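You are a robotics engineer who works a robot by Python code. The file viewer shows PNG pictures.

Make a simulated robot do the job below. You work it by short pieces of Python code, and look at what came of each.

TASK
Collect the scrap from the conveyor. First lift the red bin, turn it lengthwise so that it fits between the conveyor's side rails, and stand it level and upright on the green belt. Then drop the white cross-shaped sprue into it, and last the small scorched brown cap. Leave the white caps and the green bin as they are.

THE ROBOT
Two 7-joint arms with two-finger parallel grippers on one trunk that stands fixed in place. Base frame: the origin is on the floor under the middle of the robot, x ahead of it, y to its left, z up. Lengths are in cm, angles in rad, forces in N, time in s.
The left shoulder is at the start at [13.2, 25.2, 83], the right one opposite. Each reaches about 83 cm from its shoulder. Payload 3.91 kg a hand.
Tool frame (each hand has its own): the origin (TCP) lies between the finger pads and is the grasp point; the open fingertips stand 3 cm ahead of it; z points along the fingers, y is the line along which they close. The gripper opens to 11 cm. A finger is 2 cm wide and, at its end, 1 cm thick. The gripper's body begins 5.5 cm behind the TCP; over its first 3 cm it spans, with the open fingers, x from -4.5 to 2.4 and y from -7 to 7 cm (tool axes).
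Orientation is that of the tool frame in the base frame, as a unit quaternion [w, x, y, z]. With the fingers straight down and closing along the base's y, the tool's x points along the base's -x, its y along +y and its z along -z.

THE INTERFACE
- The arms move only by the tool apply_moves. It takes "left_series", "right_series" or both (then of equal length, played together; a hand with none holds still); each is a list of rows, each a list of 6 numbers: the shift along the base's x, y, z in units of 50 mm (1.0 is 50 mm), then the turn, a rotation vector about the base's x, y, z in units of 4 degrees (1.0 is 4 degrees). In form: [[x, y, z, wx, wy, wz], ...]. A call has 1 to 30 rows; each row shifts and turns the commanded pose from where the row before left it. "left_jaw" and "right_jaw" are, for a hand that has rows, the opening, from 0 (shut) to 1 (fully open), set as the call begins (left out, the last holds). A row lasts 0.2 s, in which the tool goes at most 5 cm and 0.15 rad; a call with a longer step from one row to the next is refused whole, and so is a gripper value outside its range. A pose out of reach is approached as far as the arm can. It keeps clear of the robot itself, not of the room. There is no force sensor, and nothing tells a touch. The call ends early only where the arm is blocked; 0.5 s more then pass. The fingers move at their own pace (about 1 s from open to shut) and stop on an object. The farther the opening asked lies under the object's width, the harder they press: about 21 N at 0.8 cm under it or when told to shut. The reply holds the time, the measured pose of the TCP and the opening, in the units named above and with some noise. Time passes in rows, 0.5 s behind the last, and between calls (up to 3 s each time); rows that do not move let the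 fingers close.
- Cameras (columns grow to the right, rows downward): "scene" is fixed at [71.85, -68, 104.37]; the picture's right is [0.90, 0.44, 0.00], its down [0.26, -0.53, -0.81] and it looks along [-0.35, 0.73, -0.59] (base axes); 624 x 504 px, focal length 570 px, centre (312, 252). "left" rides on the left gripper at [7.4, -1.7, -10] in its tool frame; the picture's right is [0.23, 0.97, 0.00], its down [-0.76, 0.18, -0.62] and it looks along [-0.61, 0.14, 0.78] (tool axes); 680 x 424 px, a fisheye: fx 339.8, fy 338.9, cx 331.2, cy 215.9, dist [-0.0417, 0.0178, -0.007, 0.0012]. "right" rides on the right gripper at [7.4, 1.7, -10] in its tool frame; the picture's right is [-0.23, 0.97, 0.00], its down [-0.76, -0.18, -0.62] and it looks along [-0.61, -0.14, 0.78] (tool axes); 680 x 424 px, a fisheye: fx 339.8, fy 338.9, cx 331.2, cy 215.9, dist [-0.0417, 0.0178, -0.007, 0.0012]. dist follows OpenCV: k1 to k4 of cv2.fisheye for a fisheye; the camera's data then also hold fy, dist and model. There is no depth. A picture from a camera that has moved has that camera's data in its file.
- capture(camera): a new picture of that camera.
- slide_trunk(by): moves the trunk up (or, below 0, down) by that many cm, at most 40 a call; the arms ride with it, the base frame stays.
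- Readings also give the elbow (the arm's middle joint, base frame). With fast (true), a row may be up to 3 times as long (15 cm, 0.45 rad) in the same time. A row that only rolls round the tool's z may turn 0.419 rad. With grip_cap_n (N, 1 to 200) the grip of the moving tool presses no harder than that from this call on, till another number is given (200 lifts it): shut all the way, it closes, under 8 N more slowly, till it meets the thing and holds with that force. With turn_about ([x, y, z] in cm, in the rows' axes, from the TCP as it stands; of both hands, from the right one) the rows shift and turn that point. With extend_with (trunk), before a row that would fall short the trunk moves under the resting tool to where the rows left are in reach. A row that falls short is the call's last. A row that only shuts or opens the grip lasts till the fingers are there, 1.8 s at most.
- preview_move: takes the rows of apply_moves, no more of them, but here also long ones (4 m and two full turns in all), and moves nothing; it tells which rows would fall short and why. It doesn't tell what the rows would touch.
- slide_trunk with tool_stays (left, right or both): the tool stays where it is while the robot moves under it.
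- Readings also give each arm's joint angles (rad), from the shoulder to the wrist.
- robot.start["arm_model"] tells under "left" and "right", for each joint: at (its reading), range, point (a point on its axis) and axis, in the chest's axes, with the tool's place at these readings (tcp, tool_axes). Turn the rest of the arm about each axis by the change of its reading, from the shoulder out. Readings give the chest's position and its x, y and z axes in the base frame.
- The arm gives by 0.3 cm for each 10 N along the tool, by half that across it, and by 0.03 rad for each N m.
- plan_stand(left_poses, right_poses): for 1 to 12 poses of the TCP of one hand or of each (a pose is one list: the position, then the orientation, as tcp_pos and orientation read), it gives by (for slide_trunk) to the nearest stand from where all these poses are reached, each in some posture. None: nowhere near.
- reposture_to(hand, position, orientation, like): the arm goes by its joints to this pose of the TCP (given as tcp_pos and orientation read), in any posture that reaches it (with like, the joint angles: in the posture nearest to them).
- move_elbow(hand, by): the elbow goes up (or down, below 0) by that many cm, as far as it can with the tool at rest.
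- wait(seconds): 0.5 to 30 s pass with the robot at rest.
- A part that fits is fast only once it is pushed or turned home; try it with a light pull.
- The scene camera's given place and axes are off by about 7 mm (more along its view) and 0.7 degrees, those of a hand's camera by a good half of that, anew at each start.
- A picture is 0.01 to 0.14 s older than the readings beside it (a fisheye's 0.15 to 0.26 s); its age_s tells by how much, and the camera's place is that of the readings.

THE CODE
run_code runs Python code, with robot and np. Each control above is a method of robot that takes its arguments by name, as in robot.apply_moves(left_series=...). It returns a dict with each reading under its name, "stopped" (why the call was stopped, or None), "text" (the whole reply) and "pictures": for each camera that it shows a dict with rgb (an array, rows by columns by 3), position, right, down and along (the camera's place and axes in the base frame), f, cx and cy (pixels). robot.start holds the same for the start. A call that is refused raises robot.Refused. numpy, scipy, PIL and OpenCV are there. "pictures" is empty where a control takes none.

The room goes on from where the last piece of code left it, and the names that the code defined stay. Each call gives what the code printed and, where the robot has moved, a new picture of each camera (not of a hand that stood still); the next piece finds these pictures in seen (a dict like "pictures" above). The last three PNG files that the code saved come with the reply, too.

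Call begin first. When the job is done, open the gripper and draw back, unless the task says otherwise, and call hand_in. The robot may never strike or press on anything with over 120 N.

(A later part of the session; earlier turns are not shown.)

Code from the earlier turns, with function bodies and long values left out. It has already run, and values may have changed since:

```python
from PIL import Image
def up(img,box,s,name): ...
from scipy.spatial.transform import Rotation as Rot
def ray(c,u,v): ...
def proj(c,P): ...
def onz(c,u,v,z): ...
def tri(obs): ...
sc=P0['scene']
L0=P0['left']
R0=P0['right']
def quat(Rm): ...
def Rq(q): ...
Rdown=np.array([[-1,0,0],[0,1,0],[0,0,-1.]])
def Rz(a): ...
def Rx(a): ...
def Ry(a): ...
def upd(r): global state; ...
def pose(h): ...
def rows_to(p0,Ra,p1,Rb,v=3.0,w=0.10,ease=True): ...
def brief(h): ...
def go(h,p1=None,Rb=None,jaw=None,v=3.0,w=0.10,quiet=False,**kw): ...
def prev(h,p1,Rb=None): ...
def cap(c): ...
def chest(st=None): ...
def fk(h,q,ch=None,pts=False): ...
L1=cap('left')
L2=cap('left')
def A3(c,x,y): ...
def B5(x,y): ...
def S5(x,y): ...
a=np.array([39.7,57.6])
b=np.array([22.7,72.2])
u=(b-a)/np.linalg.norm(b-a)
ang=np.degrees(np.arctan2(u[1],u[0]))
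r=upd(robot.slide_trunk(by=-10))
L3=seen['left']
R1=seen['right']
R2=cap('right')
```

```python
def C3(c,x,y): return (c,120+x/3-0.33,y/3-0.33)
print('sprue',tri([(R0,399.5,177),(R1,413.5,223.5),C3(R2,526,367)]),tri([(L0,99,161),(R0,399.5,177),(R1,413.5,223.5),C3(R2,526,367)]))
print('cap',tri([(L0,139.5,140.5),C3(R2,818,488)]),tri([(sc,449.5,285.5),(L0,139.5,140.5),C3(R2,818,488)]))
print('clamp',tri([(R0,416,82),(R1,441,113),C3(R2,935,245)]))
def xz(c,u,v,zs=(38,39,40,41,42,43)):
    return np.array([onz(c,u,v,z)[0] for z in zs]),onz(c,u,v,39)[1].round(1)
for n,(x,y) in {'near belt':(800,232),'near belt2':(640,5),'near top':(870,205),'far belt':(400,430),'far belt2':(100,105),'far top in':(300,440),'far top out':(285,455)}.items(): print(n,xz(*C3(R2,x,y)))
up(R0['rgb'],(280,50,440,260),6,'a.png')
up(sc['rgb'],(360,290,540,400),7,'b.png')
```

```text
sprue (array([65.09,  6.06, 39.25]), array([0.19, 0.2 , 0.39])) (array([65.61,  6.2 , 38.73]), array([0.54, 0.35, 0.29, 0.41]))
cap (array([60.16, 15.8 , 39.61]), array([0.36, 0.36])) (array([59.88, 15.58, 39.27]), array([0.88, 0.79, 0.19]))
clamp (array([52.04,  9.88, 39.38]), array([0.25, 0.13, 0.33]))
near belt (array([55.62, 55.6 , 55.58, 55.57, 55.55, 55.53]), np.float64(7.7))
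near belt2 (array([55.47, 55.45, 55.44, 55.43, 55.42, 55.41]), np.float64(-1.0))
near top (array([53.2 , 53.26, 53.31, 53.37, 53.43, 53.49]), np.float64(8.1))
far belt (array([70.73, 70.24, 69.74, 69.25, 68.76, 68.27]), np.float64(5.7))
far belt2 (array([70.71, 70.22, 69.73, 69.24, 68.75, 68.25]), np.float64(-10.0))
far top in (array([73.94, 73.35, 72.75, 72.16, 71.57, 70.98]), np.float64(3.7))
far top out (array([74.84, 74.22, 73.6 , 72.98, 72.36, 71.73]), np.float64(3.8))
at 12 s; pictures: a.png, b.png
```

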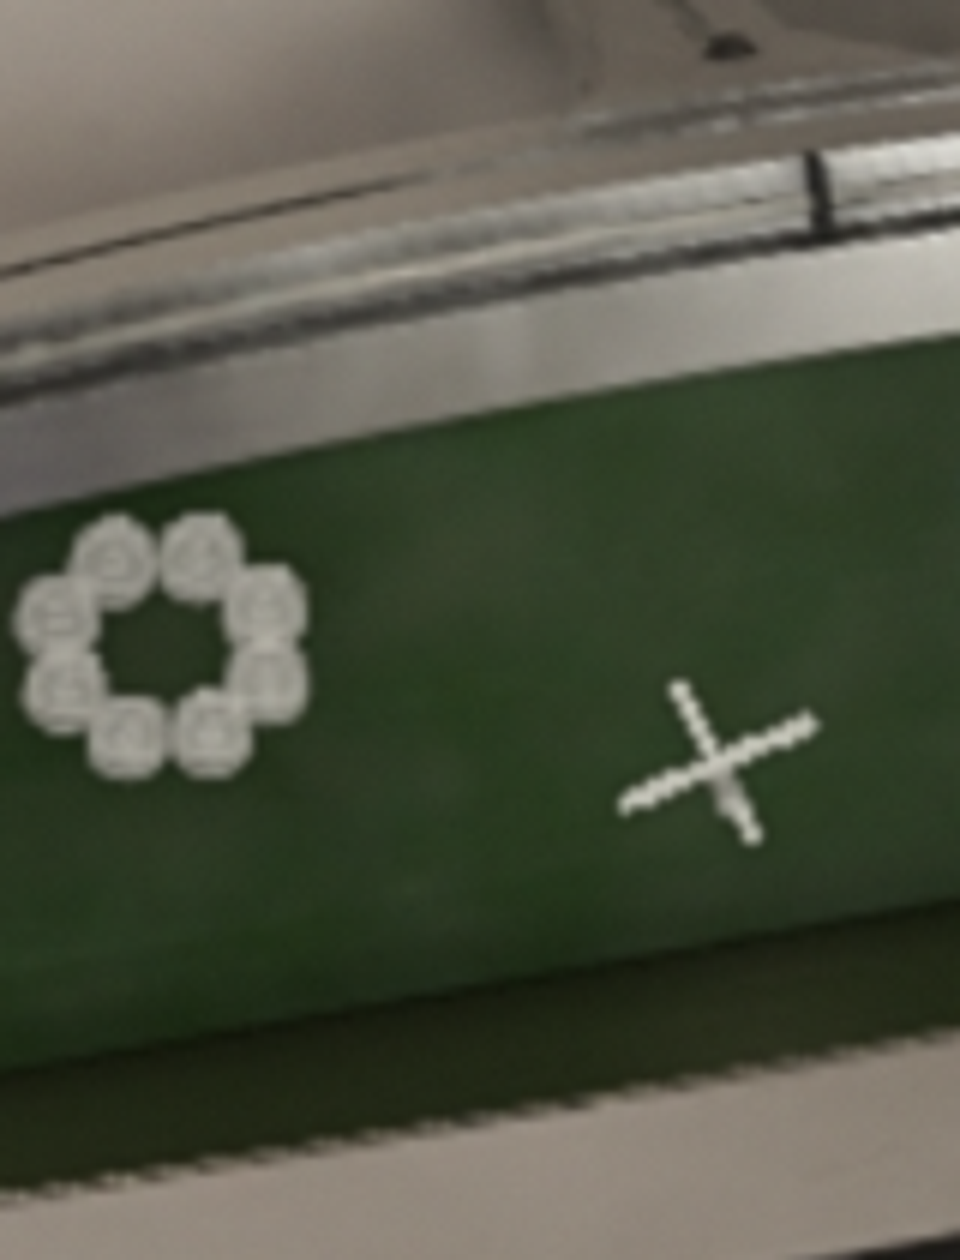

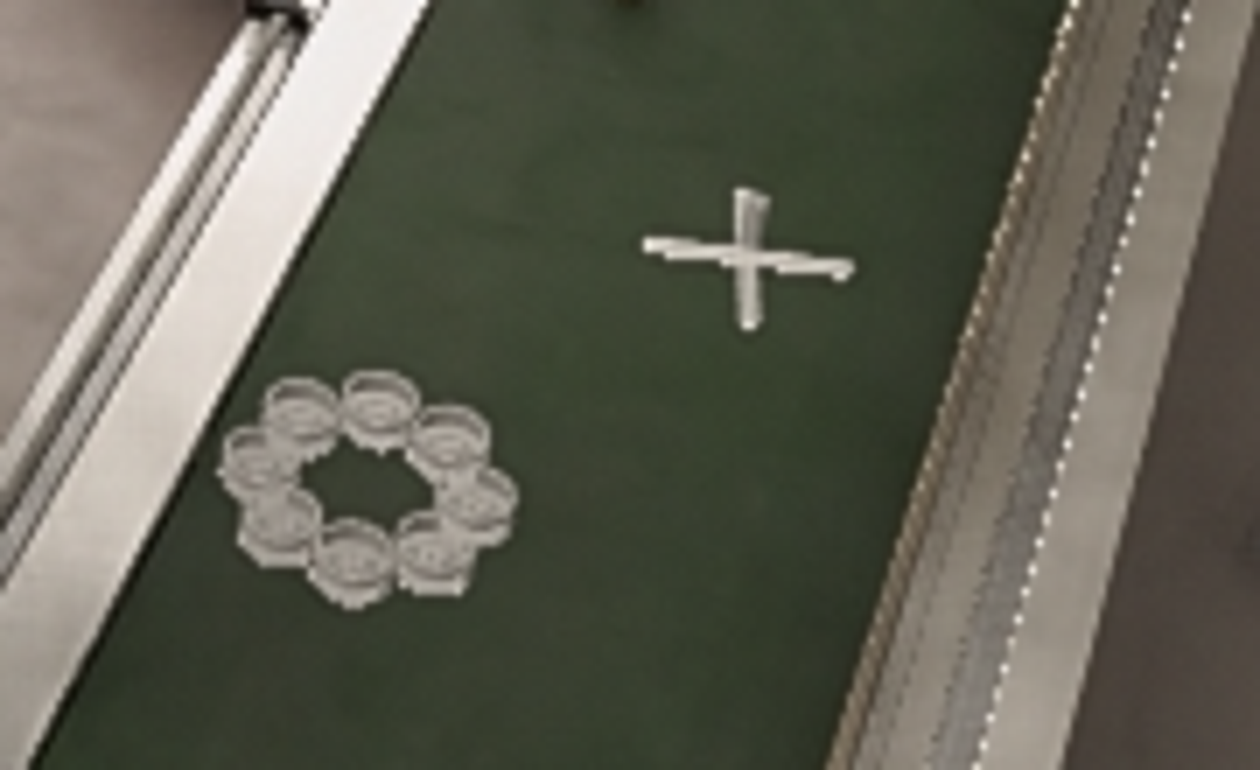

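```python
def D6(x,y): return (R0,280+x/6-0.42,50+y/6-0.42)
zs=(38,39,40,41,42,43,44,45)
for n,(x,y) in {'near belt':(480,412),'near top':(480,300),'far belt':(480,985),'far top':(480,1115)}.items(): print(n,xz(*D6(x,y),zs=zs))
views={'R0':R0,'R1':R1,'R2':R2,'L0':L0,'L1':L1,'L2':L2,'L3':L3}
def safe(h,p,Rb,**k):
    p0,Ra=pose(h)
    r=robot.preview_move(**{h+'_series':rows_to(p0,Ra,p,Rb if Rb is not None else Ra,4.5,0.14,False)})
    if 'every row' not in r['text']:
        print('NOT GOING',r['text']); return False
    go(h,p,Rb,**k); return True
def snap(h,name):
    robot.wait(seconds=0.5); c=cap(h); c['tcp']=pose(h); views[name]=c; return c
if safe('right',(64,12,56),Rz(0)@Ry(25)@Rdown):
    c=snap('right','R3'); up(c['rgb'],(120,0,560,300),3,'a.png')
if safe('right',(62,12,56),Rz(-70)@Ry(10)@Rdown):
    c=snap('right','R4'); up(c['rgb'],(120,0,560,300),3,'b.png')
```

```text
near belt (array([55.85, 55.43, 55.02, 54.61, 54.2 , 53.78, 53.37, 52.96]), np.float64(2.1))
near top (array([53.34, 52.99, 52.64, 52.29, 51.94, 51.59, 51.24, 50.89]), np.float64(2.6))
far belt (array([71.01, 70.22, 69.43, 68.64, 67.85, 67.06, 66.27, 65.48]), np.float64(-0.6))
far top (array([75.34, 74.45, 73.55, 72.65, 71.75, 70.85, 69.96, 69.06]), np.float64(-1.4))
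NOT GOING right hand would fall short: row 5, 6, 7, 8, 9 (row 5: the arm would meet the robot's body; short by 1.2 cm and 0.14 rad; no clear posture reaches the last pose from here; it does with the tool turned by [0.332, -0.367, -0.157] rad about the base axes; with extend_with the robot looks for a place from which the rows are in reach)
right t 17.1 pos [61.88 12.03 56.01] z [-0.058, 0.16, -0.985] y [0.941, 0.338, -0.0] open 11.0 stopped None 
   q [2.328, -0.131, -1.428, 1.042, -1.593, 1.541, -0.754] elbow [48.18, -17.87, 72.24] trunk [0.0, 51.4]
at 18 s; pictures: scene, right, b.png
```

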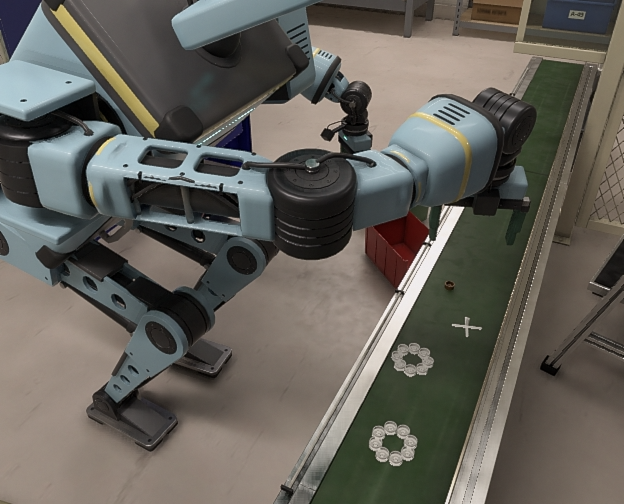

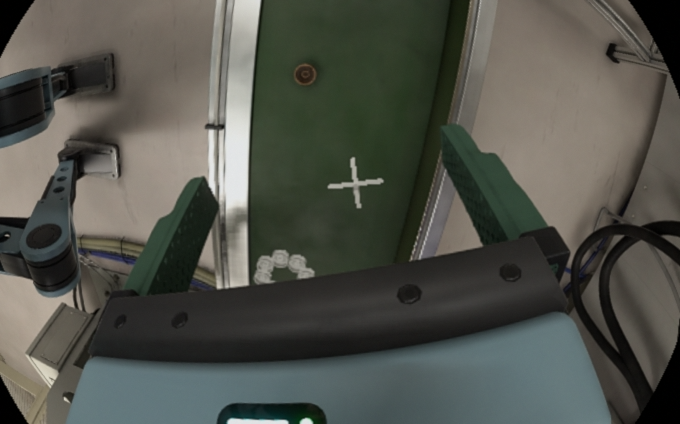

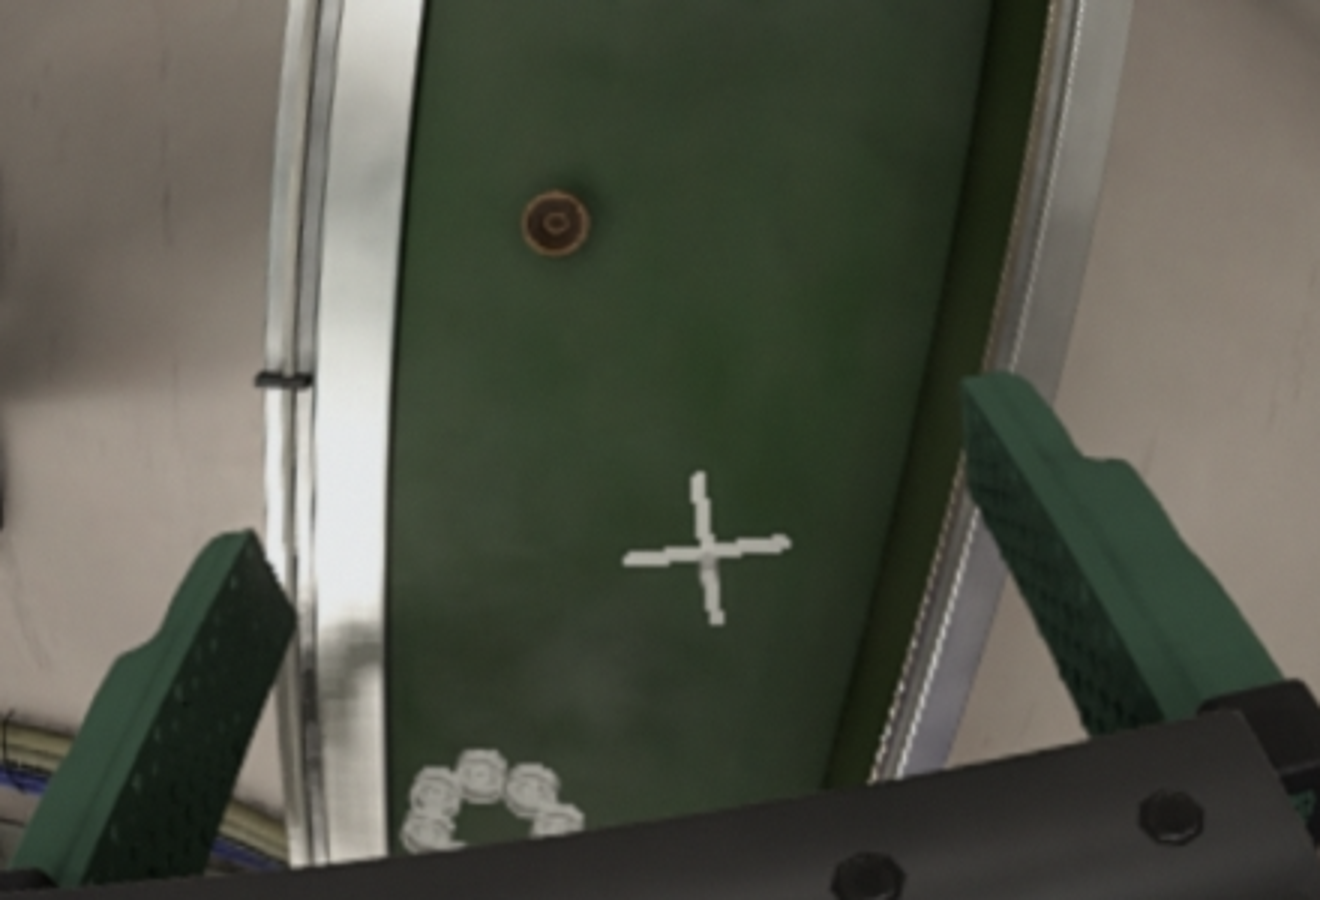

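```python
safe('right',(52,-8,62),Rz(0)@Rdown)
c=snap('right','R5')
if safe('left',(30,62,32),Rz(90)@Rdown):
    c=snap('left','L4'); up(c['rgb'],(120,0,560,300),3,'a.png')
if safe('left',(36,61,30),Rz(139)@Ry(0)@Rdown):
    c=snap('left','L5'); up(c['rgb'],(120,0,560,300),3,'b.png')
```

```text
right t 20.8 pos [51.86 -7.89 62.16] z [-0.006, 0.002, -1.0] y [-0.008, 1.0, 0.002] open 11.0 stopped None 
   q [2.429, 0.476, -1.389, 1.95, -1.468, 1.74, -1.663] elbow [46.16, -37.67, 75.56] trunk [0.0, 51.4]
left t 23.5 pos [30.04 61.86 32.06] z [-0.003, 0.0, -1.0] y [-1.0, 0.006, 0.003] open 11.01 stopped None 
   q [-0.248, 1.044, 0.637, 1.751, -1.929, 1.147, -1.73] elbow [3.2, 54.94, 64.83] trunk [0.0, 51.4]
left t 26.5 pos [36.05 60.95 30.03] z [0.002, 0.006, -1.0] y [-0.649, -0.76, -0.006] open 11.01 stopped None 
   q [0.105, 1.101, 0.344, 1.641, -1.983, 1.187, -0.801] elbow [8.32, 55.29, 61.68] trunk [0.0, 51.4]
at 27 s; pictures: scene, right, left, a.png, b.png
```

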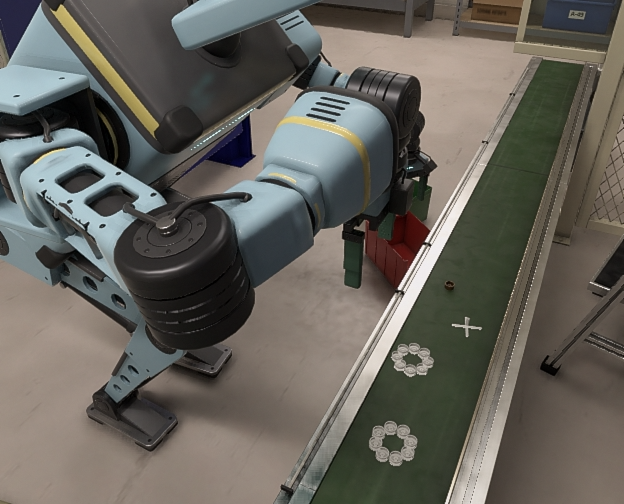

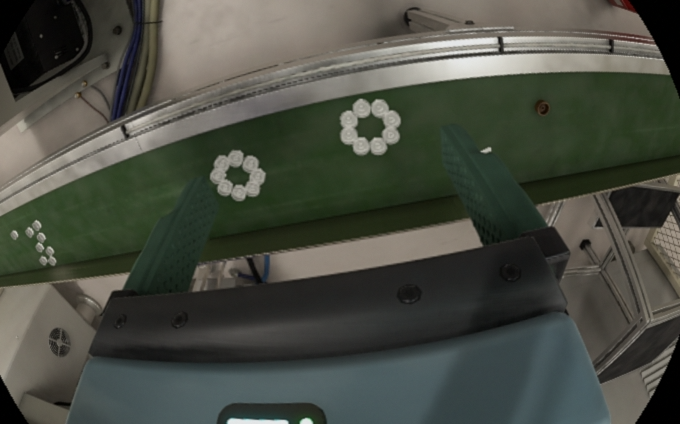

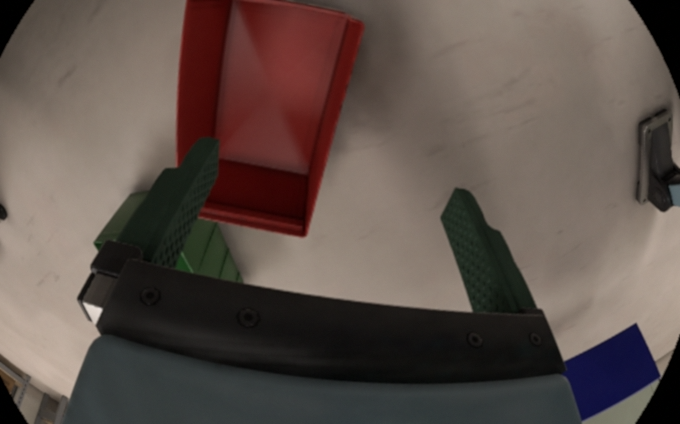

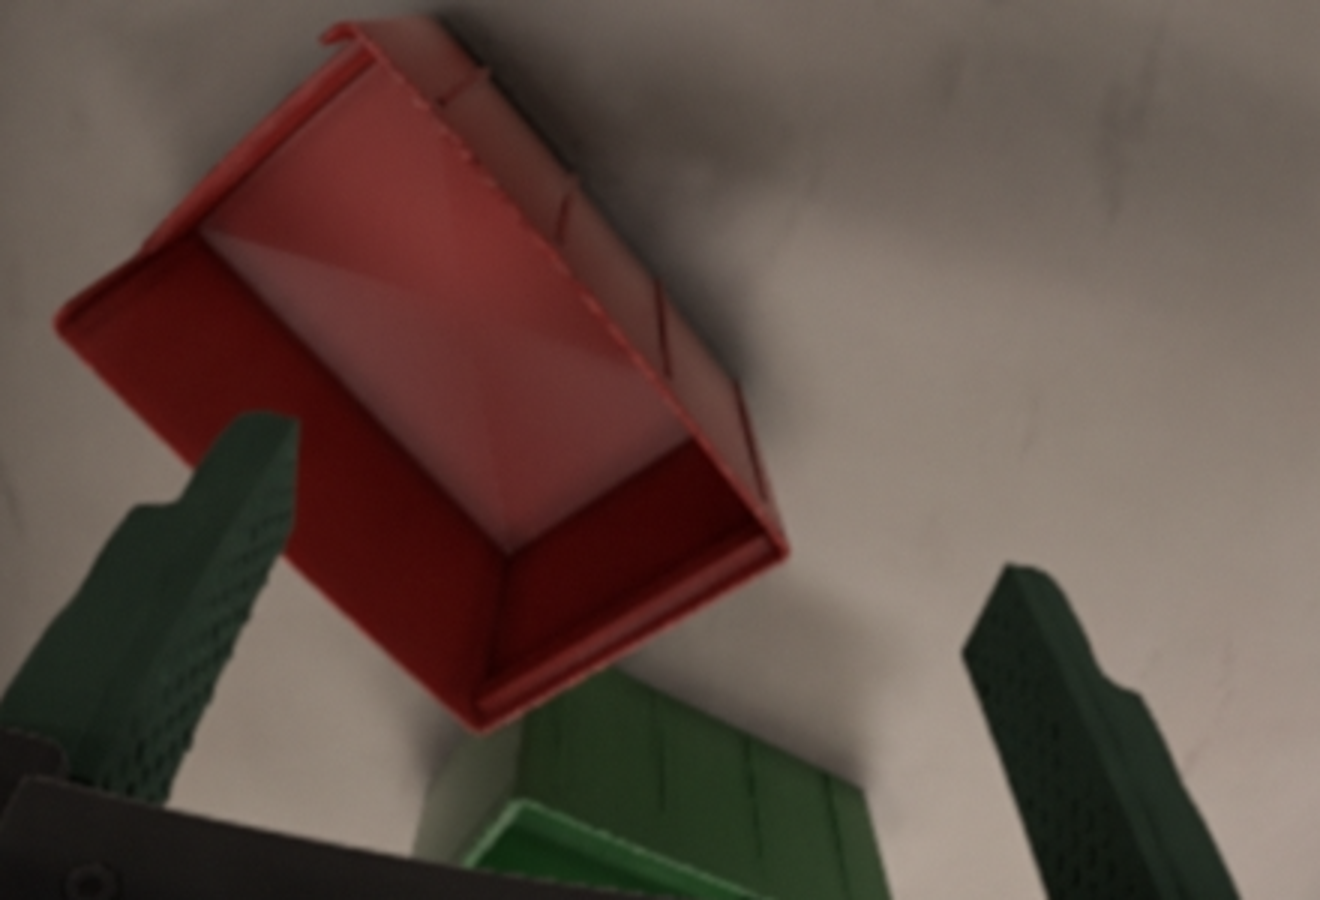

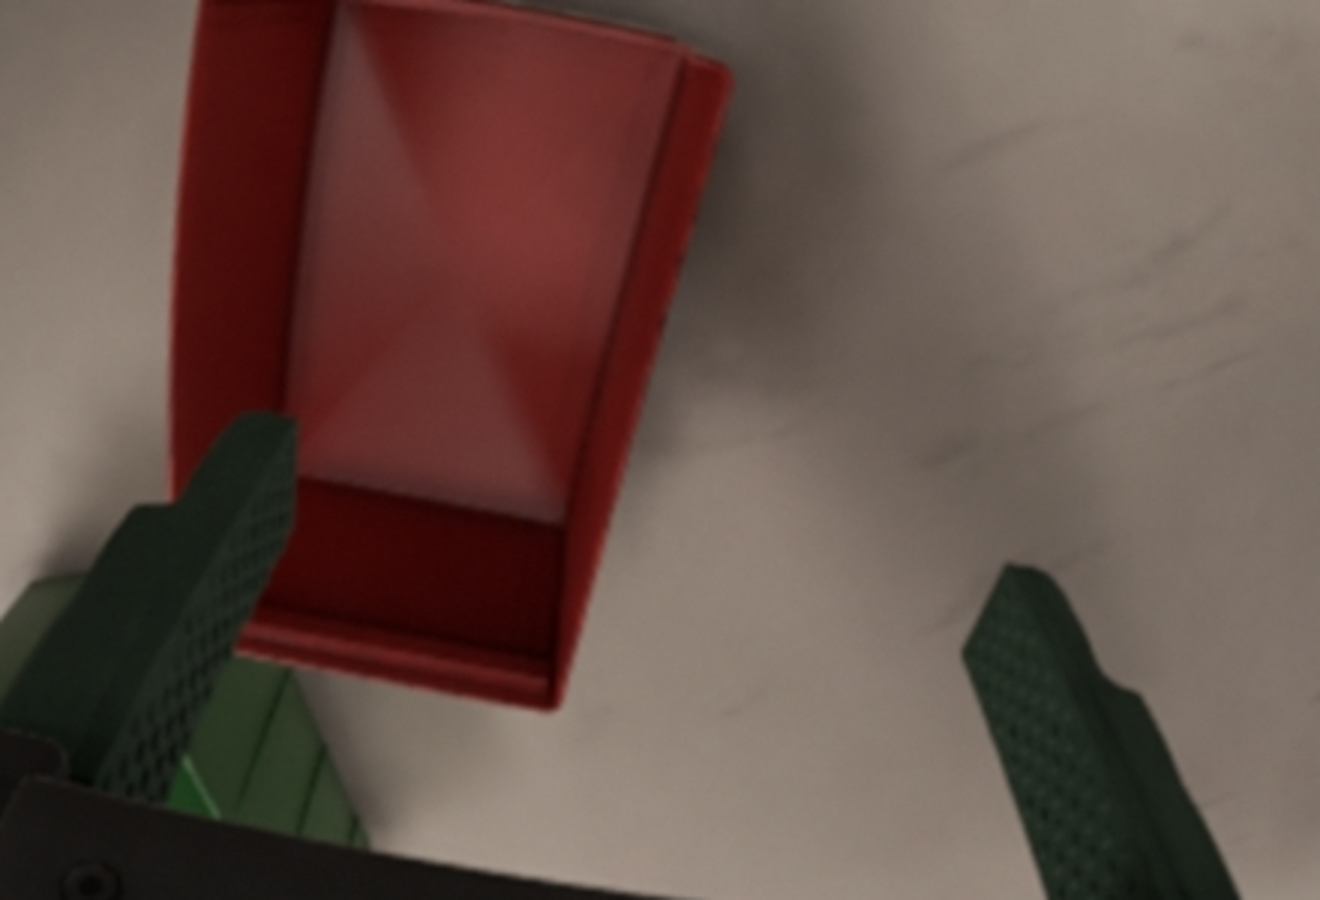

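```python
from scipy.optimize import least_squares
views['sc']=sc
up(L3['rgb'],(120,0,560,300),3,'a.png')
def a3(n,x,y): return (n,140+x/3-0.33,y/3-0.33)
def c3(n,x,y): return (n,120+x/3-0.33,y/3-0.33)
def b5(x,y): return ('L0',380+x/5-0.4,y/5-0.4)
def s5(x,y): return ('sc',320+x/5-0.4,140+y/5-0.4)
OBS={
'back far':[a3('L1',622,603),a3('L2',648,628),b5(715,235),c3('L4',479,733),s5(437,350)],
'back near':[a3('L1',794,437),a3('L2',711,380),c3('L4',790,550),c3('L5',558,711),s5(229,400)],
'front far':[a3('L1',297,386),a3('L2',218,573),b5(311,458),c3('L4',53,323)],
'in floor back far':[a3('L1',615,492),a3('L2',634,506),b5(595,187),c3('L4',510,555),s5(415,514)],
'in floor front far':[a3('L1',354,316),a3('L2',279,464),b5(257,372),c3('L4',199,230)],
'floor front near':[a3('L1',477,145),a3('L2',290,251),b5(104,153),c3('L4',436,17)],
'green rim':[a3('L1',660,650),a3('L2',718,657),b5(793,220),c3('L4',523,801),s5(428,315)],
'sprue':[('R0',399.3,177),('R1',413.5,223.5),c3('R2',526,367),c3('R4',707,551),('L0',99,161),('sc',360+748/7-.43,290+260/7-.43)],
'cap':[('L0',139.5,140.5),c3('R2',818,488),c3('R4',556,223),('R5',542.5,107.5),s5(648,722)],
'clamp':[('R0',416,82),('R1',441,113),c3('R2',935,245),c3('R4',283,380),('L0',111,90),s5(398,758),('R5',500.5,44)],
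'clamp2':[('R0',536,70),('R1',581,97),('L0',211,100),s5(536,520),('R5',611,46)],
'ring':[('R0',307,157.5),('R1',301.5,203.5),('R5',370,127),('L0',49,127),('sc',360+367/7-.43,290+480/7-.43)],
}
def corr(c,x):
    M=np.array([c['right'],c['down'],c['along']],float).T
    M2=M@Rot.from_rotvec(x[3:6]).as_matrix()
    d=dict(c); d['position']=np.array(c['position'])+M@x[:3]; d['right'],d['down'],d['along']=M2.T
    return d
CX={'L':np.zeros(6),'R':np.zeros(6),'s':np.zeros(6)}
def ba(OBS,verbose=True):
    names=list(OBS)
    X0=np.concatenate([np.zeros(18)]+[tri([(views[n],u,v) for n,u,v in OBS[k]])[0] for k in names])
    def res(X,det=False):
        cx={'L':X[0:6],'R':X[6:12],'s':X[12:18]}
        cc={n:corr(views[n],cx[n[0]]) for n in views}
        r=[];D={}
        for i,k in enumerate(names):
            P=X[18+3*i:21+3*i]
            e=[proj(cc[n],P)-[u,v] for n,u,v in OBS[k]]; D[k]=(P,np.array(e))
            r+=list(np.ravel(e)/1.0)
            if k.startswith('floor'): r.append(P[2]/0.2)
        for key,sp,sr in (('L',.3,.3),('R',.3,.3),('s',.6,.5)):
            r+=list(cx[key][:3]/sp)+list(np.degrees(cx[key][3:])/sr)
        return D if det else np.array(r)
    s=least_squares(res,X0,loss='soft_l1')
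    CX['L'],CX['R'],CX['s']=s.x[0:6],s.x[6:12],s.x[12:18]
    D=res(s.x,True)
    if verbose:
        for k in CX: print(k,CX[k][:3],np.degrees(CX[k][3:]))
        for k,(P,e) in D.items(): print(k,P,np.linalg.norm(e,axis=1).round(1))
    return {k:v[0] for k,v in D.items()}
PT=ba(OBS)
print(np.linalg.norm(PT['back far']-PT['back near']),np.linalg.norm(PT['back far']-PT['front far']))
```

```text
L [-0.33 -1.   -0.35] [-0.07 -0.15 -0.17]
R [ 0.39 -0.29 -0.1 ] [-0.11  0.17 -0.09]
s [ 0.25 -0.1  -0.02] [ 0.3   0.01 -0.37]
back far [32.   82.48 12.1 ] [1.8 0.9 0.2 1.1 0.3]
back near [22.49 71.68 11.62] [0.9 0.5 1.8 1.6 0.5]
front far [49.4  67.36 12.22] [1.3 1.1 1.1 0.8]
in floor back far [32.04 82.06 -0.2 ] [1.7 0.1 1.  0.8 0.3]
in floor front far [48.25 67.21  1.35] [1.1 0.7 2.  0.7]
floor front near [39.68 57.   -0.01] [2.2 0.2 1.8 1.2]
green rim [29.66 86.19 12.06] [1.7 0.6 0.6 1.1 1.5]
sprue [64.6   6.37 39.56] [0.1 0.5 0.4 0.3 0.7 0.5]
cap [59.24 15.41 40.09] [1.2 0.5 0.3 0.2 0.2]
clamp [51.67 10.17 39.59] [0.4 1.  0.3 0.2 0.8 0.4 0.2]
clamp2 [51.65 26.93 39.52] [0.2 0.3 0.1 0.1 0.5]
ring [58.88 -4.95 39.88] [0.5 0.4 0.4 1.  0.3]
14.40203469474245 23.056276707772735
at 27 s; pictures: a.png
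```

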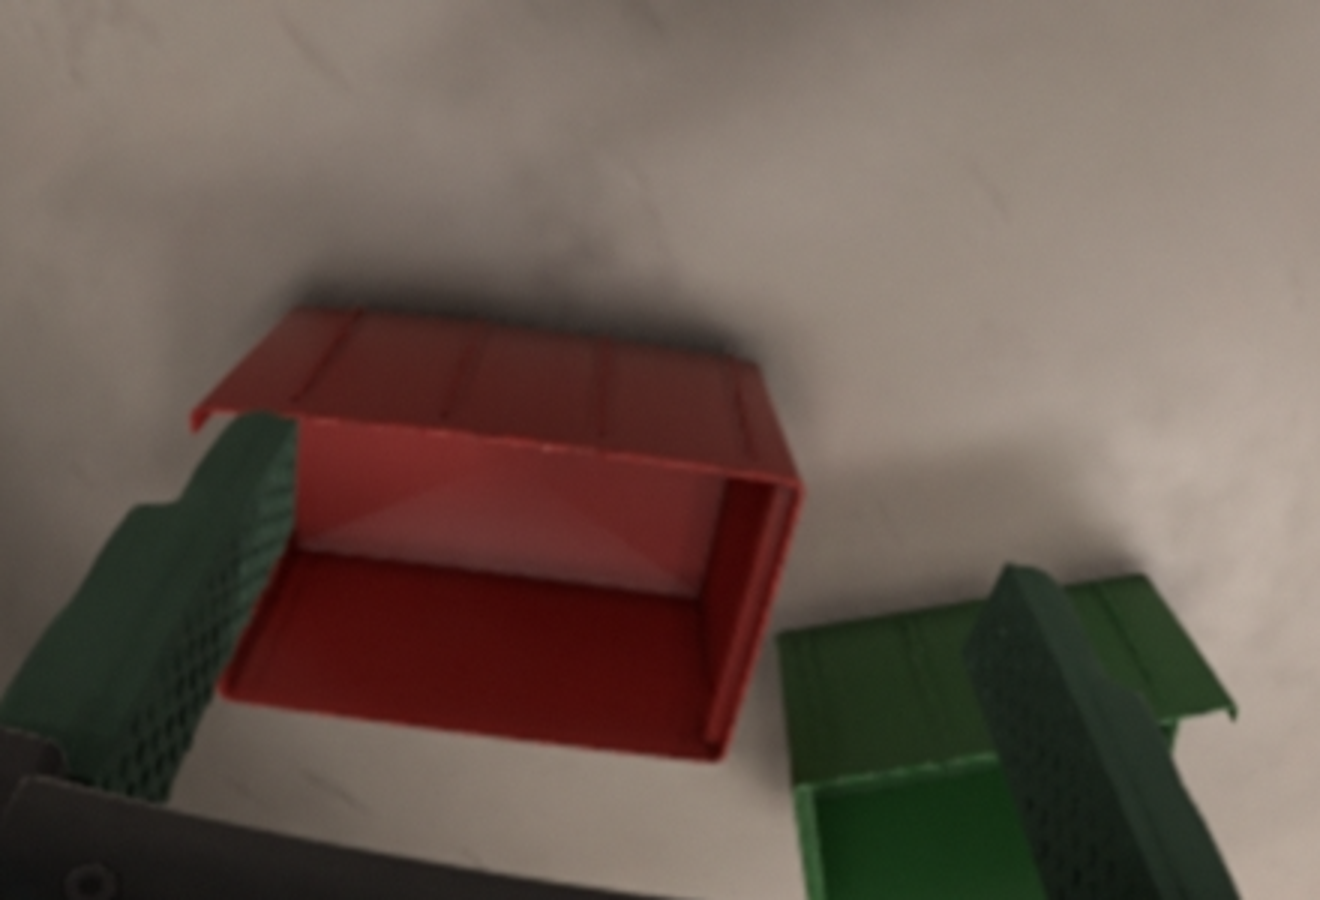

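```python
from PIL import ImageDraw
def overlay(c,P3,box,s,name,lines=()):
    x0,y0,x1,y1=box
    im=Image.fromarray(c['rgb'][y0:y1,x0:x1]).resize(((x1-x0)*s,(y1-y0)*s),Image.BICUBIC)
    d=ImageDraw.Draw(im)
    f=lambda P,cc:tuple((proj(cc,P)-[x0,y0]+0.5)*s)
    for item in P3:
        P,col=item[:2]; cc=item[2] if len(item)>2 else c
        x,y=f(P,cc); d.ellipse([x-3,y-3,x+3,y+3],outline=col)
    for Pa,Pb,col in lines:
        d.line([f(np.array(Pa)+(np.array(Pb)-Pa)*t,c) for t in np.linspace(0,1,30)],fill=col)
    im.save(name)
for n,name in (('L5','a.png'),('R4','b.png')):
    c=views[n];p,Rm=c['tcp'];cc=corr(c,CX[n[0]])
    P=[p+Rm@[x,y,z] for x in(-1,1) for y in(-5.5,5.5,-6.5,6.5) for z in (3,)]+[p+Rm@[x,y,z] for x in(-1,1) for y in(-5.5,5.5) for z in (0,-3)]
    im=dict(c); im['rgb']=np.clip((c['rgb']/255.)**0.6*255,0,255).astype(np.uint8)
    overlay(im,[(q,'yellow',c) for q in P]+[(q,'cyan',cc) for q in P],(130,100,550,320),3,name)
```

```text
at 27 s; pictures: a.png, b.png
```

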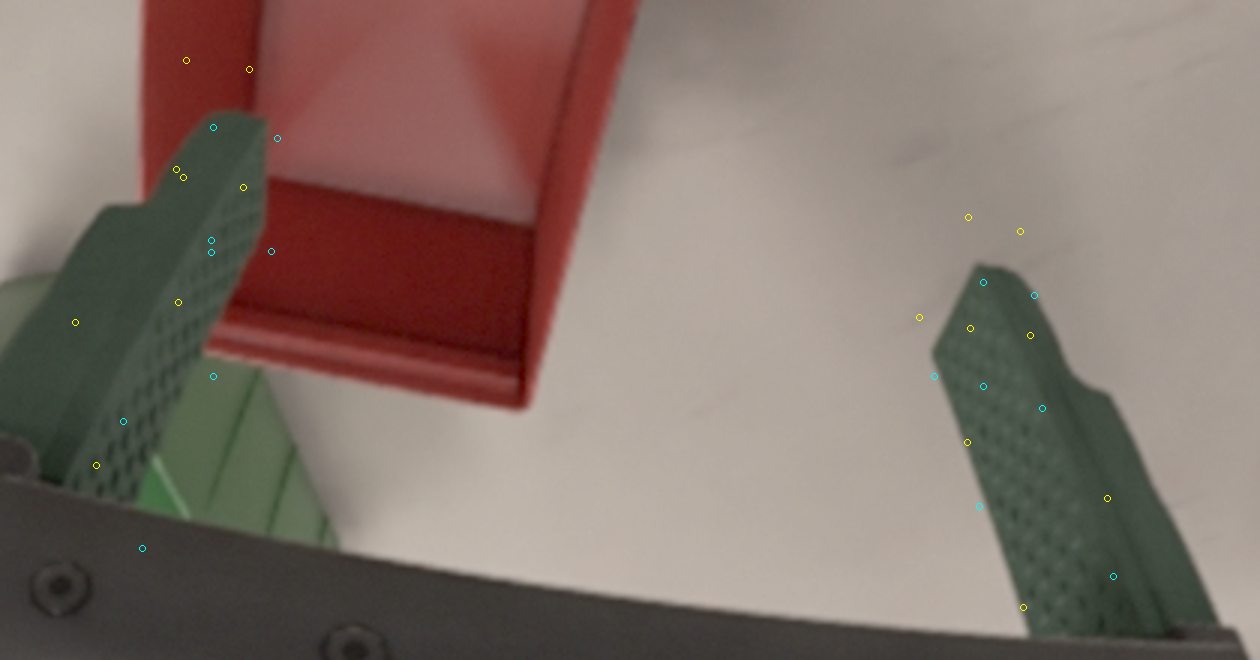

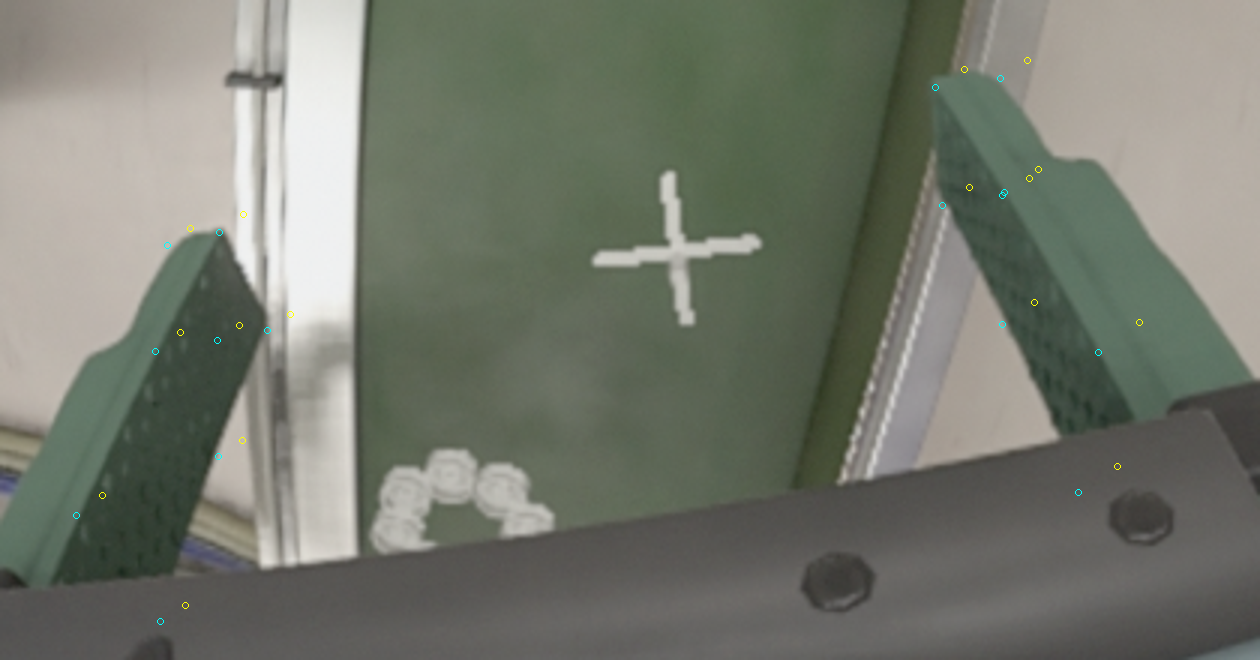

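```python
FT={'L5':[((1,-5.5,3),(266,119)),((-1,-5.5,3),(266,224)),((1,5.5,3),(979,263)),((-1,5.5,3),(933,353))],
    'R4':[((1,-5.5,3),(222,230)),((-1,-5.5,3),(266,318)),((1,5.5,3),(932,77)),((-1,5.5,3),(936,192))]}
def ba(OBS,verbose=True):
    names=list(OBS)
    X0=np.concatenate([np.zeros(18)]+[tri([(views[n],u,v) for n,u,v in OBS[k]])[0] for k in names])
    def res(X,det=False):
        cx={'L':X[0:6],'R':X[6:12],'s':X[12:18]}
        cc={n:corr(views[n],cx[n[0]]) for n in views}
        r=[];D={}
        for i,k in enumerate(names):
            P=X[18+3*i:21+3*i]
            e=[proj(cc[n],P)-[u,v] for n,u,v in OBS[k]]; D[k]=(P,np.array(e))
            r+=list(np.ravel(e)/1.0)
            if k.startswith('floor'): r.append(P[2]/0.2)
        for n in FT:
            p,Rm=views[n]['tcp']
            e=[proj(cc[n],p+Rm@np.array(t))-[130+x/3-.33,100+y/3-.33] for t,(x,y) in FT[n]]
            D['ft'+n]=(p,np.array(e)); r+=list(np.ravel(e)/2.0)
        for key,sp,sr in (('L',.4,.35),('R',.4,.35),('s',.6,.5)):
            r+=list(cx[key][:3]/sp)+list(np.degrees(cx[key][3:])/sr)
        return D if det else np.array(r)
    s=least_squares(res,X0,loss='soft_l1')
    CX['L'],CX['R'],CX['s']=s.x[0:6],s.x[6:12],s.x[12:18]
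    D=res(s.x,True)
    if verbose:
        for k in CX: print(k,CX[k][:3],np.degrees(CX[k][3:]))
        for k,(P,e) in D.items(): print(k,P,np.linalg.norm(e,axis=1).round(1))
    return {k:v[0] for k,v in D.items()}
PT=ba(OBS)
print(np.linalg.norm(PT['back far']-PT['back near']),np.linalg.norm(PT['back far']-PT['front far']))
V=lambda n:corr(views[n],CX[n[0]])
# rim of near wall
for n,x,y in [('L4',360,33),('L4',560,262),('L4',790,550),('L5',727,70),('L5',650,370),('L5',556,708),('L3',215,411),('L3',500,443),('L3',802,483)]:
    _,u,v=c3(n,x,y); print(n,onz(V(n),u,v,12))
zs=(38,39,40,41,42,43,44,45)
for k,(n,u,v) in {'nb R2':c3('R2',800,232),'nb R4':c3('R4',393,380),'nb R0':('R0',)+D6(480,412)[1:],'nb sc':('sc',360+245/7-.43,290+360/7-.43),'fb R2':c3('R2',400,430),'fb R4':c3('R4',918,400),'fb R0':('R0',)+D6(480,985)[1:],'ft R2':c3('R2',300,440),'ft R4':c3('R4',995,300),'ft R0':('R0',)+D6(480,1115)[1:],'ft sc':('sc',360+940/7-.43,290+400/7-.43)}.items():
    print(k,xz(V(n),u,v,zs))
```

```text
L [-0.22 -0.61 -0.39] [ 0.18 -0.27 -0.1 ]
R [ 0.43 -0.13 -0.24] [-0.04  0.09 -0.04]
s [ 0.33 -0.13 -0.03] [ 0.38 -0.   -0.32]
back far [31.99 82.44 12.41] [2.  0.9 0.5 1.4 0.2]
back near [22.5  71.69 11.97] [1.1 0.4 1.9 1.  0.4]
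front far [49.38 67.42 12.4 ] [1.4 1.2 0.8 1.3]
in floor back far [32.03 81.99  0.15] [2.  0.1 1.1 0.9 0.2]
in floor front far [48.2  67.22  1.6 ] [1.4 0.9 1.7 0.8]
floor front near [39.7  57.06 -0.01] [2.1 0.3 1.6 1.7]
green rim [29.68 86.13 12.37] [1.9 0.6 0.5 1.4 1.5]
sprue [64.6   6.35 39.77] [0.1 0.6 0.6 0.4 0.7 0.5]
cap [59.26 15.38 40.32] [1.5 0.5 0.4 0.2 0.2]
clamp [51.69 10.16 39.82] [0.5 0.9 0.2 0.3 1.  0.4 0.2]
clamp2 [51.7  26.95 39.7 ] [0.3 0.2 0.1 0.2 0.6]
ring [58.88 -4.95 40.08] [0.6 0.4 0.5 1.1 0.3]
ftL5 [36.05 60.95 30.03] [2.8 2.4 0.6 1.8]
ftR4 [61.88 12.03 56.01] [2.1 1.6 0.9 1.5]
14.34596956574738 22.974093459347962
L4 [39.52 56.93 12.  ]
L4 [32.28 63.13 12.  ]
L4 [22.32 71.6  12.  ]
L5 [40.13 56.68 12.  ]
L5 [33.   62.64 12.  ]
L5 [22.72 71.77 12.  ]
L3 [39.56 57.12 12.  ]
L3 [31.26 64.45 12.  ]
L3 [22.67 71.69 12.  ]
nb R2 (array([55.11, 55.09, 55.07, 55.06, 55.04, 55.03, 55.01, 54.99]), np.float64(7.8))
nb R4 (array([54.59, 54.85, 55.1 , 55.36, 55.61, 55.87, 56.12, 56.38]), np.float64(10.2))
nb R0 (array([55.79, 55.37, 54.96, 54.55, 54.13, 53.72, 53.3 , 52.89]), np.float64(2.6))
nb sc (array([54.64, 54.9 , 55.16, 55.43, 55.69, 55.95, 56.22, 56.48]), np.float64(-1.4))
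fb R2 (array([70.28, 69.78, 69.29, 68.8 , 68.31, 67.82, 67.33, 66.83]), np.float64(5.8))
fb R4 (array([70.29, 70.  , 69.72, 69.44, 69.16, 68.87, 68.59, 68.31]), np.float64(11.7))
fb R0 (array([71.01, 70.22, 69.43, 68.64, 67.84, 67.05, 66.26, 65.47]), np.float64(-0.1))
ft R2 (array([73.5 , 72.91, 72.32, 71.72, 71.13, 70.54, 69.94, 69.35]), np.float64(3.8))
ft R4 (array([71.99, 71.65, 71.31, 70.97, 70.63, 70.29, 69.95, 69.61]), np.float64(15.1))
ft R0 (array([75.36, 74.46, 73.57, 72.67, 71.77, 70.87, 69.97, 69.07]), np.float64(-0.9))
ft sc (array([69.63, 69.67, 69.71, 69.74, 69.78, 69.82, 69.86, 69.89]), np.float64(4.4))
at 27 s; pictures: none, as the robot has not moved
```

```python
a=np.array([39.7,56.95,0]);b=np.array([22.5,71.7,0]);Lb=np.linalg.norm(b-a);u=(b-a)/Lb;nin=np.array([u[1],-u[0],0]);ang=np.degrees(np.arctan2(u[1],u[0]));print(ang,nin,Lb)
def onwall(n,x,y):
    _,uu,vv=c3(n,x,y);o,d=ray(V(n),uu,vv);P=o+d*((a-o)@nin)/(d@nin);return (P-a)@u,P[2]
for x,y in [(297,402),(445,420),(602,437),(748,450),(358,312),(605,345)]: print(np.array(onwall('L3',x,y)))
p0,Ra=pose('left')
for s in [11.5,10.5,9]:
  for tilt in [0,-10]:
    Rg=Rz(ang)@Ry(tilt)@Rdown
    p=a+u*s
    rows=rows_to(p0,Ra,p+[0,0,14],Rg,4.5,.14,False); n0=len(rows)
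    rows+=[[0,0,-0.1,0,0,0]]*12
    r=robot.preview_move(left_series=rows); print(s,tilt,n0,r['text'][:260])
```

```text
139.38499166939982 [0.65 0.76 0.  ] 22.658386968184654
[ 3.18 10.75]
[ 9.07 11.04]
[14.97 10.86]
[20.6  10.17]
[3.08 0.64]
[14.78  1.43]
11.5 0 4 every row is in reach
11.5 -10 4 every row is in reach
10.5 0 4 every row is in reach
10.5 -10 4 every row is in reach
9 0 4 every row is in reach
9 -10 4 every row is in reach
at 27 s; pictures: scene
```

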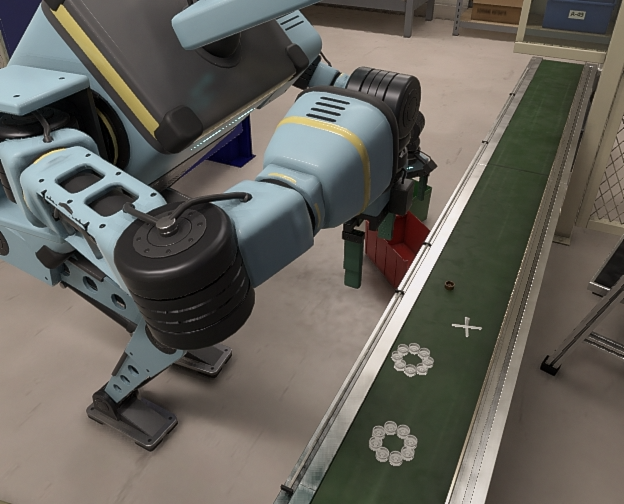

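```python
Rg=Rz(ang)@Rdown; pg=a+u*12.0+nin*0.1
safe('left',pg+[0,0,17.5],Rg,jaw=0.4)
c=snap('left','L6')
Hh=12.2
cor=[a,b,b+nin*14.35,a+nin*14.35]
ln=[(cor[i]+[0,0,Hh],cor[(i+1)%4]+[0,0,Hh],'yellow') for i in range(4)]
overlay(V('L6'),[],(0,0,680,424),2,'a.png',ln)
```

```text
left t 28.6 pos [30.62 64.9  17.63] z [-0.002, 0.001, -1.0] y [-0.651, -0.759, 0.001] open 4.45 stopped None 
   q [0.375, 0.937, 0.054, 1.169, -1.993, 0.962, -1.143] elbow [9.66, 52.16, 55.25] trunk [0.0, 51.4]
at 29 s; pictures: scene, left, a.png
```

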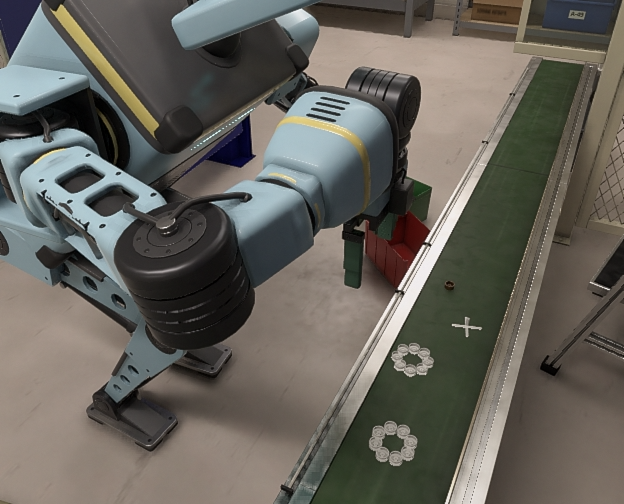

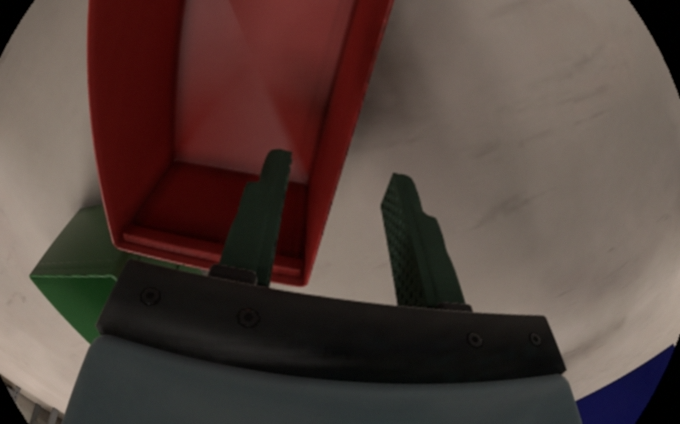

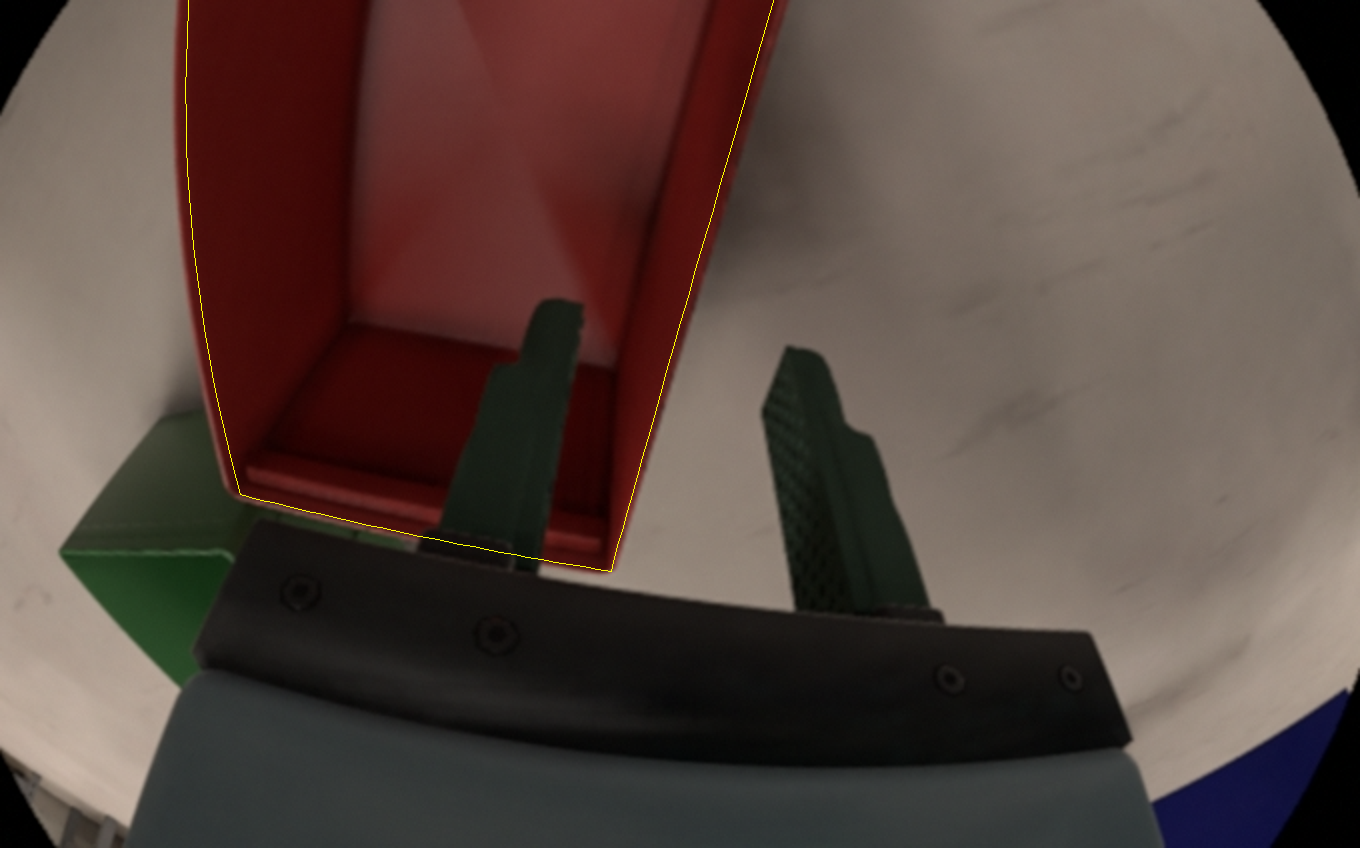

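```python
pg=a+u*12.0-nin*0.05
safe('left',pg+[0,0,10.5],Rg,v=1.5)
c=snap('left','L7')
overlay(V('L7'),[],(0,0,680,424),2,'a.png',ln)
```

```text
left t 30.7 pos [30.51 64.74 10.2 ] z [0.002, -0.007, -1.0] y [-0.651, -0.759, 0.004] open 4.45 stopped None 
   q [0.674, 0.789, -0.087, 0.754, -2.0, 0.86, -1.395] elbow [14.68, 48.56, 50.31] trunk [0.0, 51.4]
at 31 s; pictures: scene, left, a.png
```

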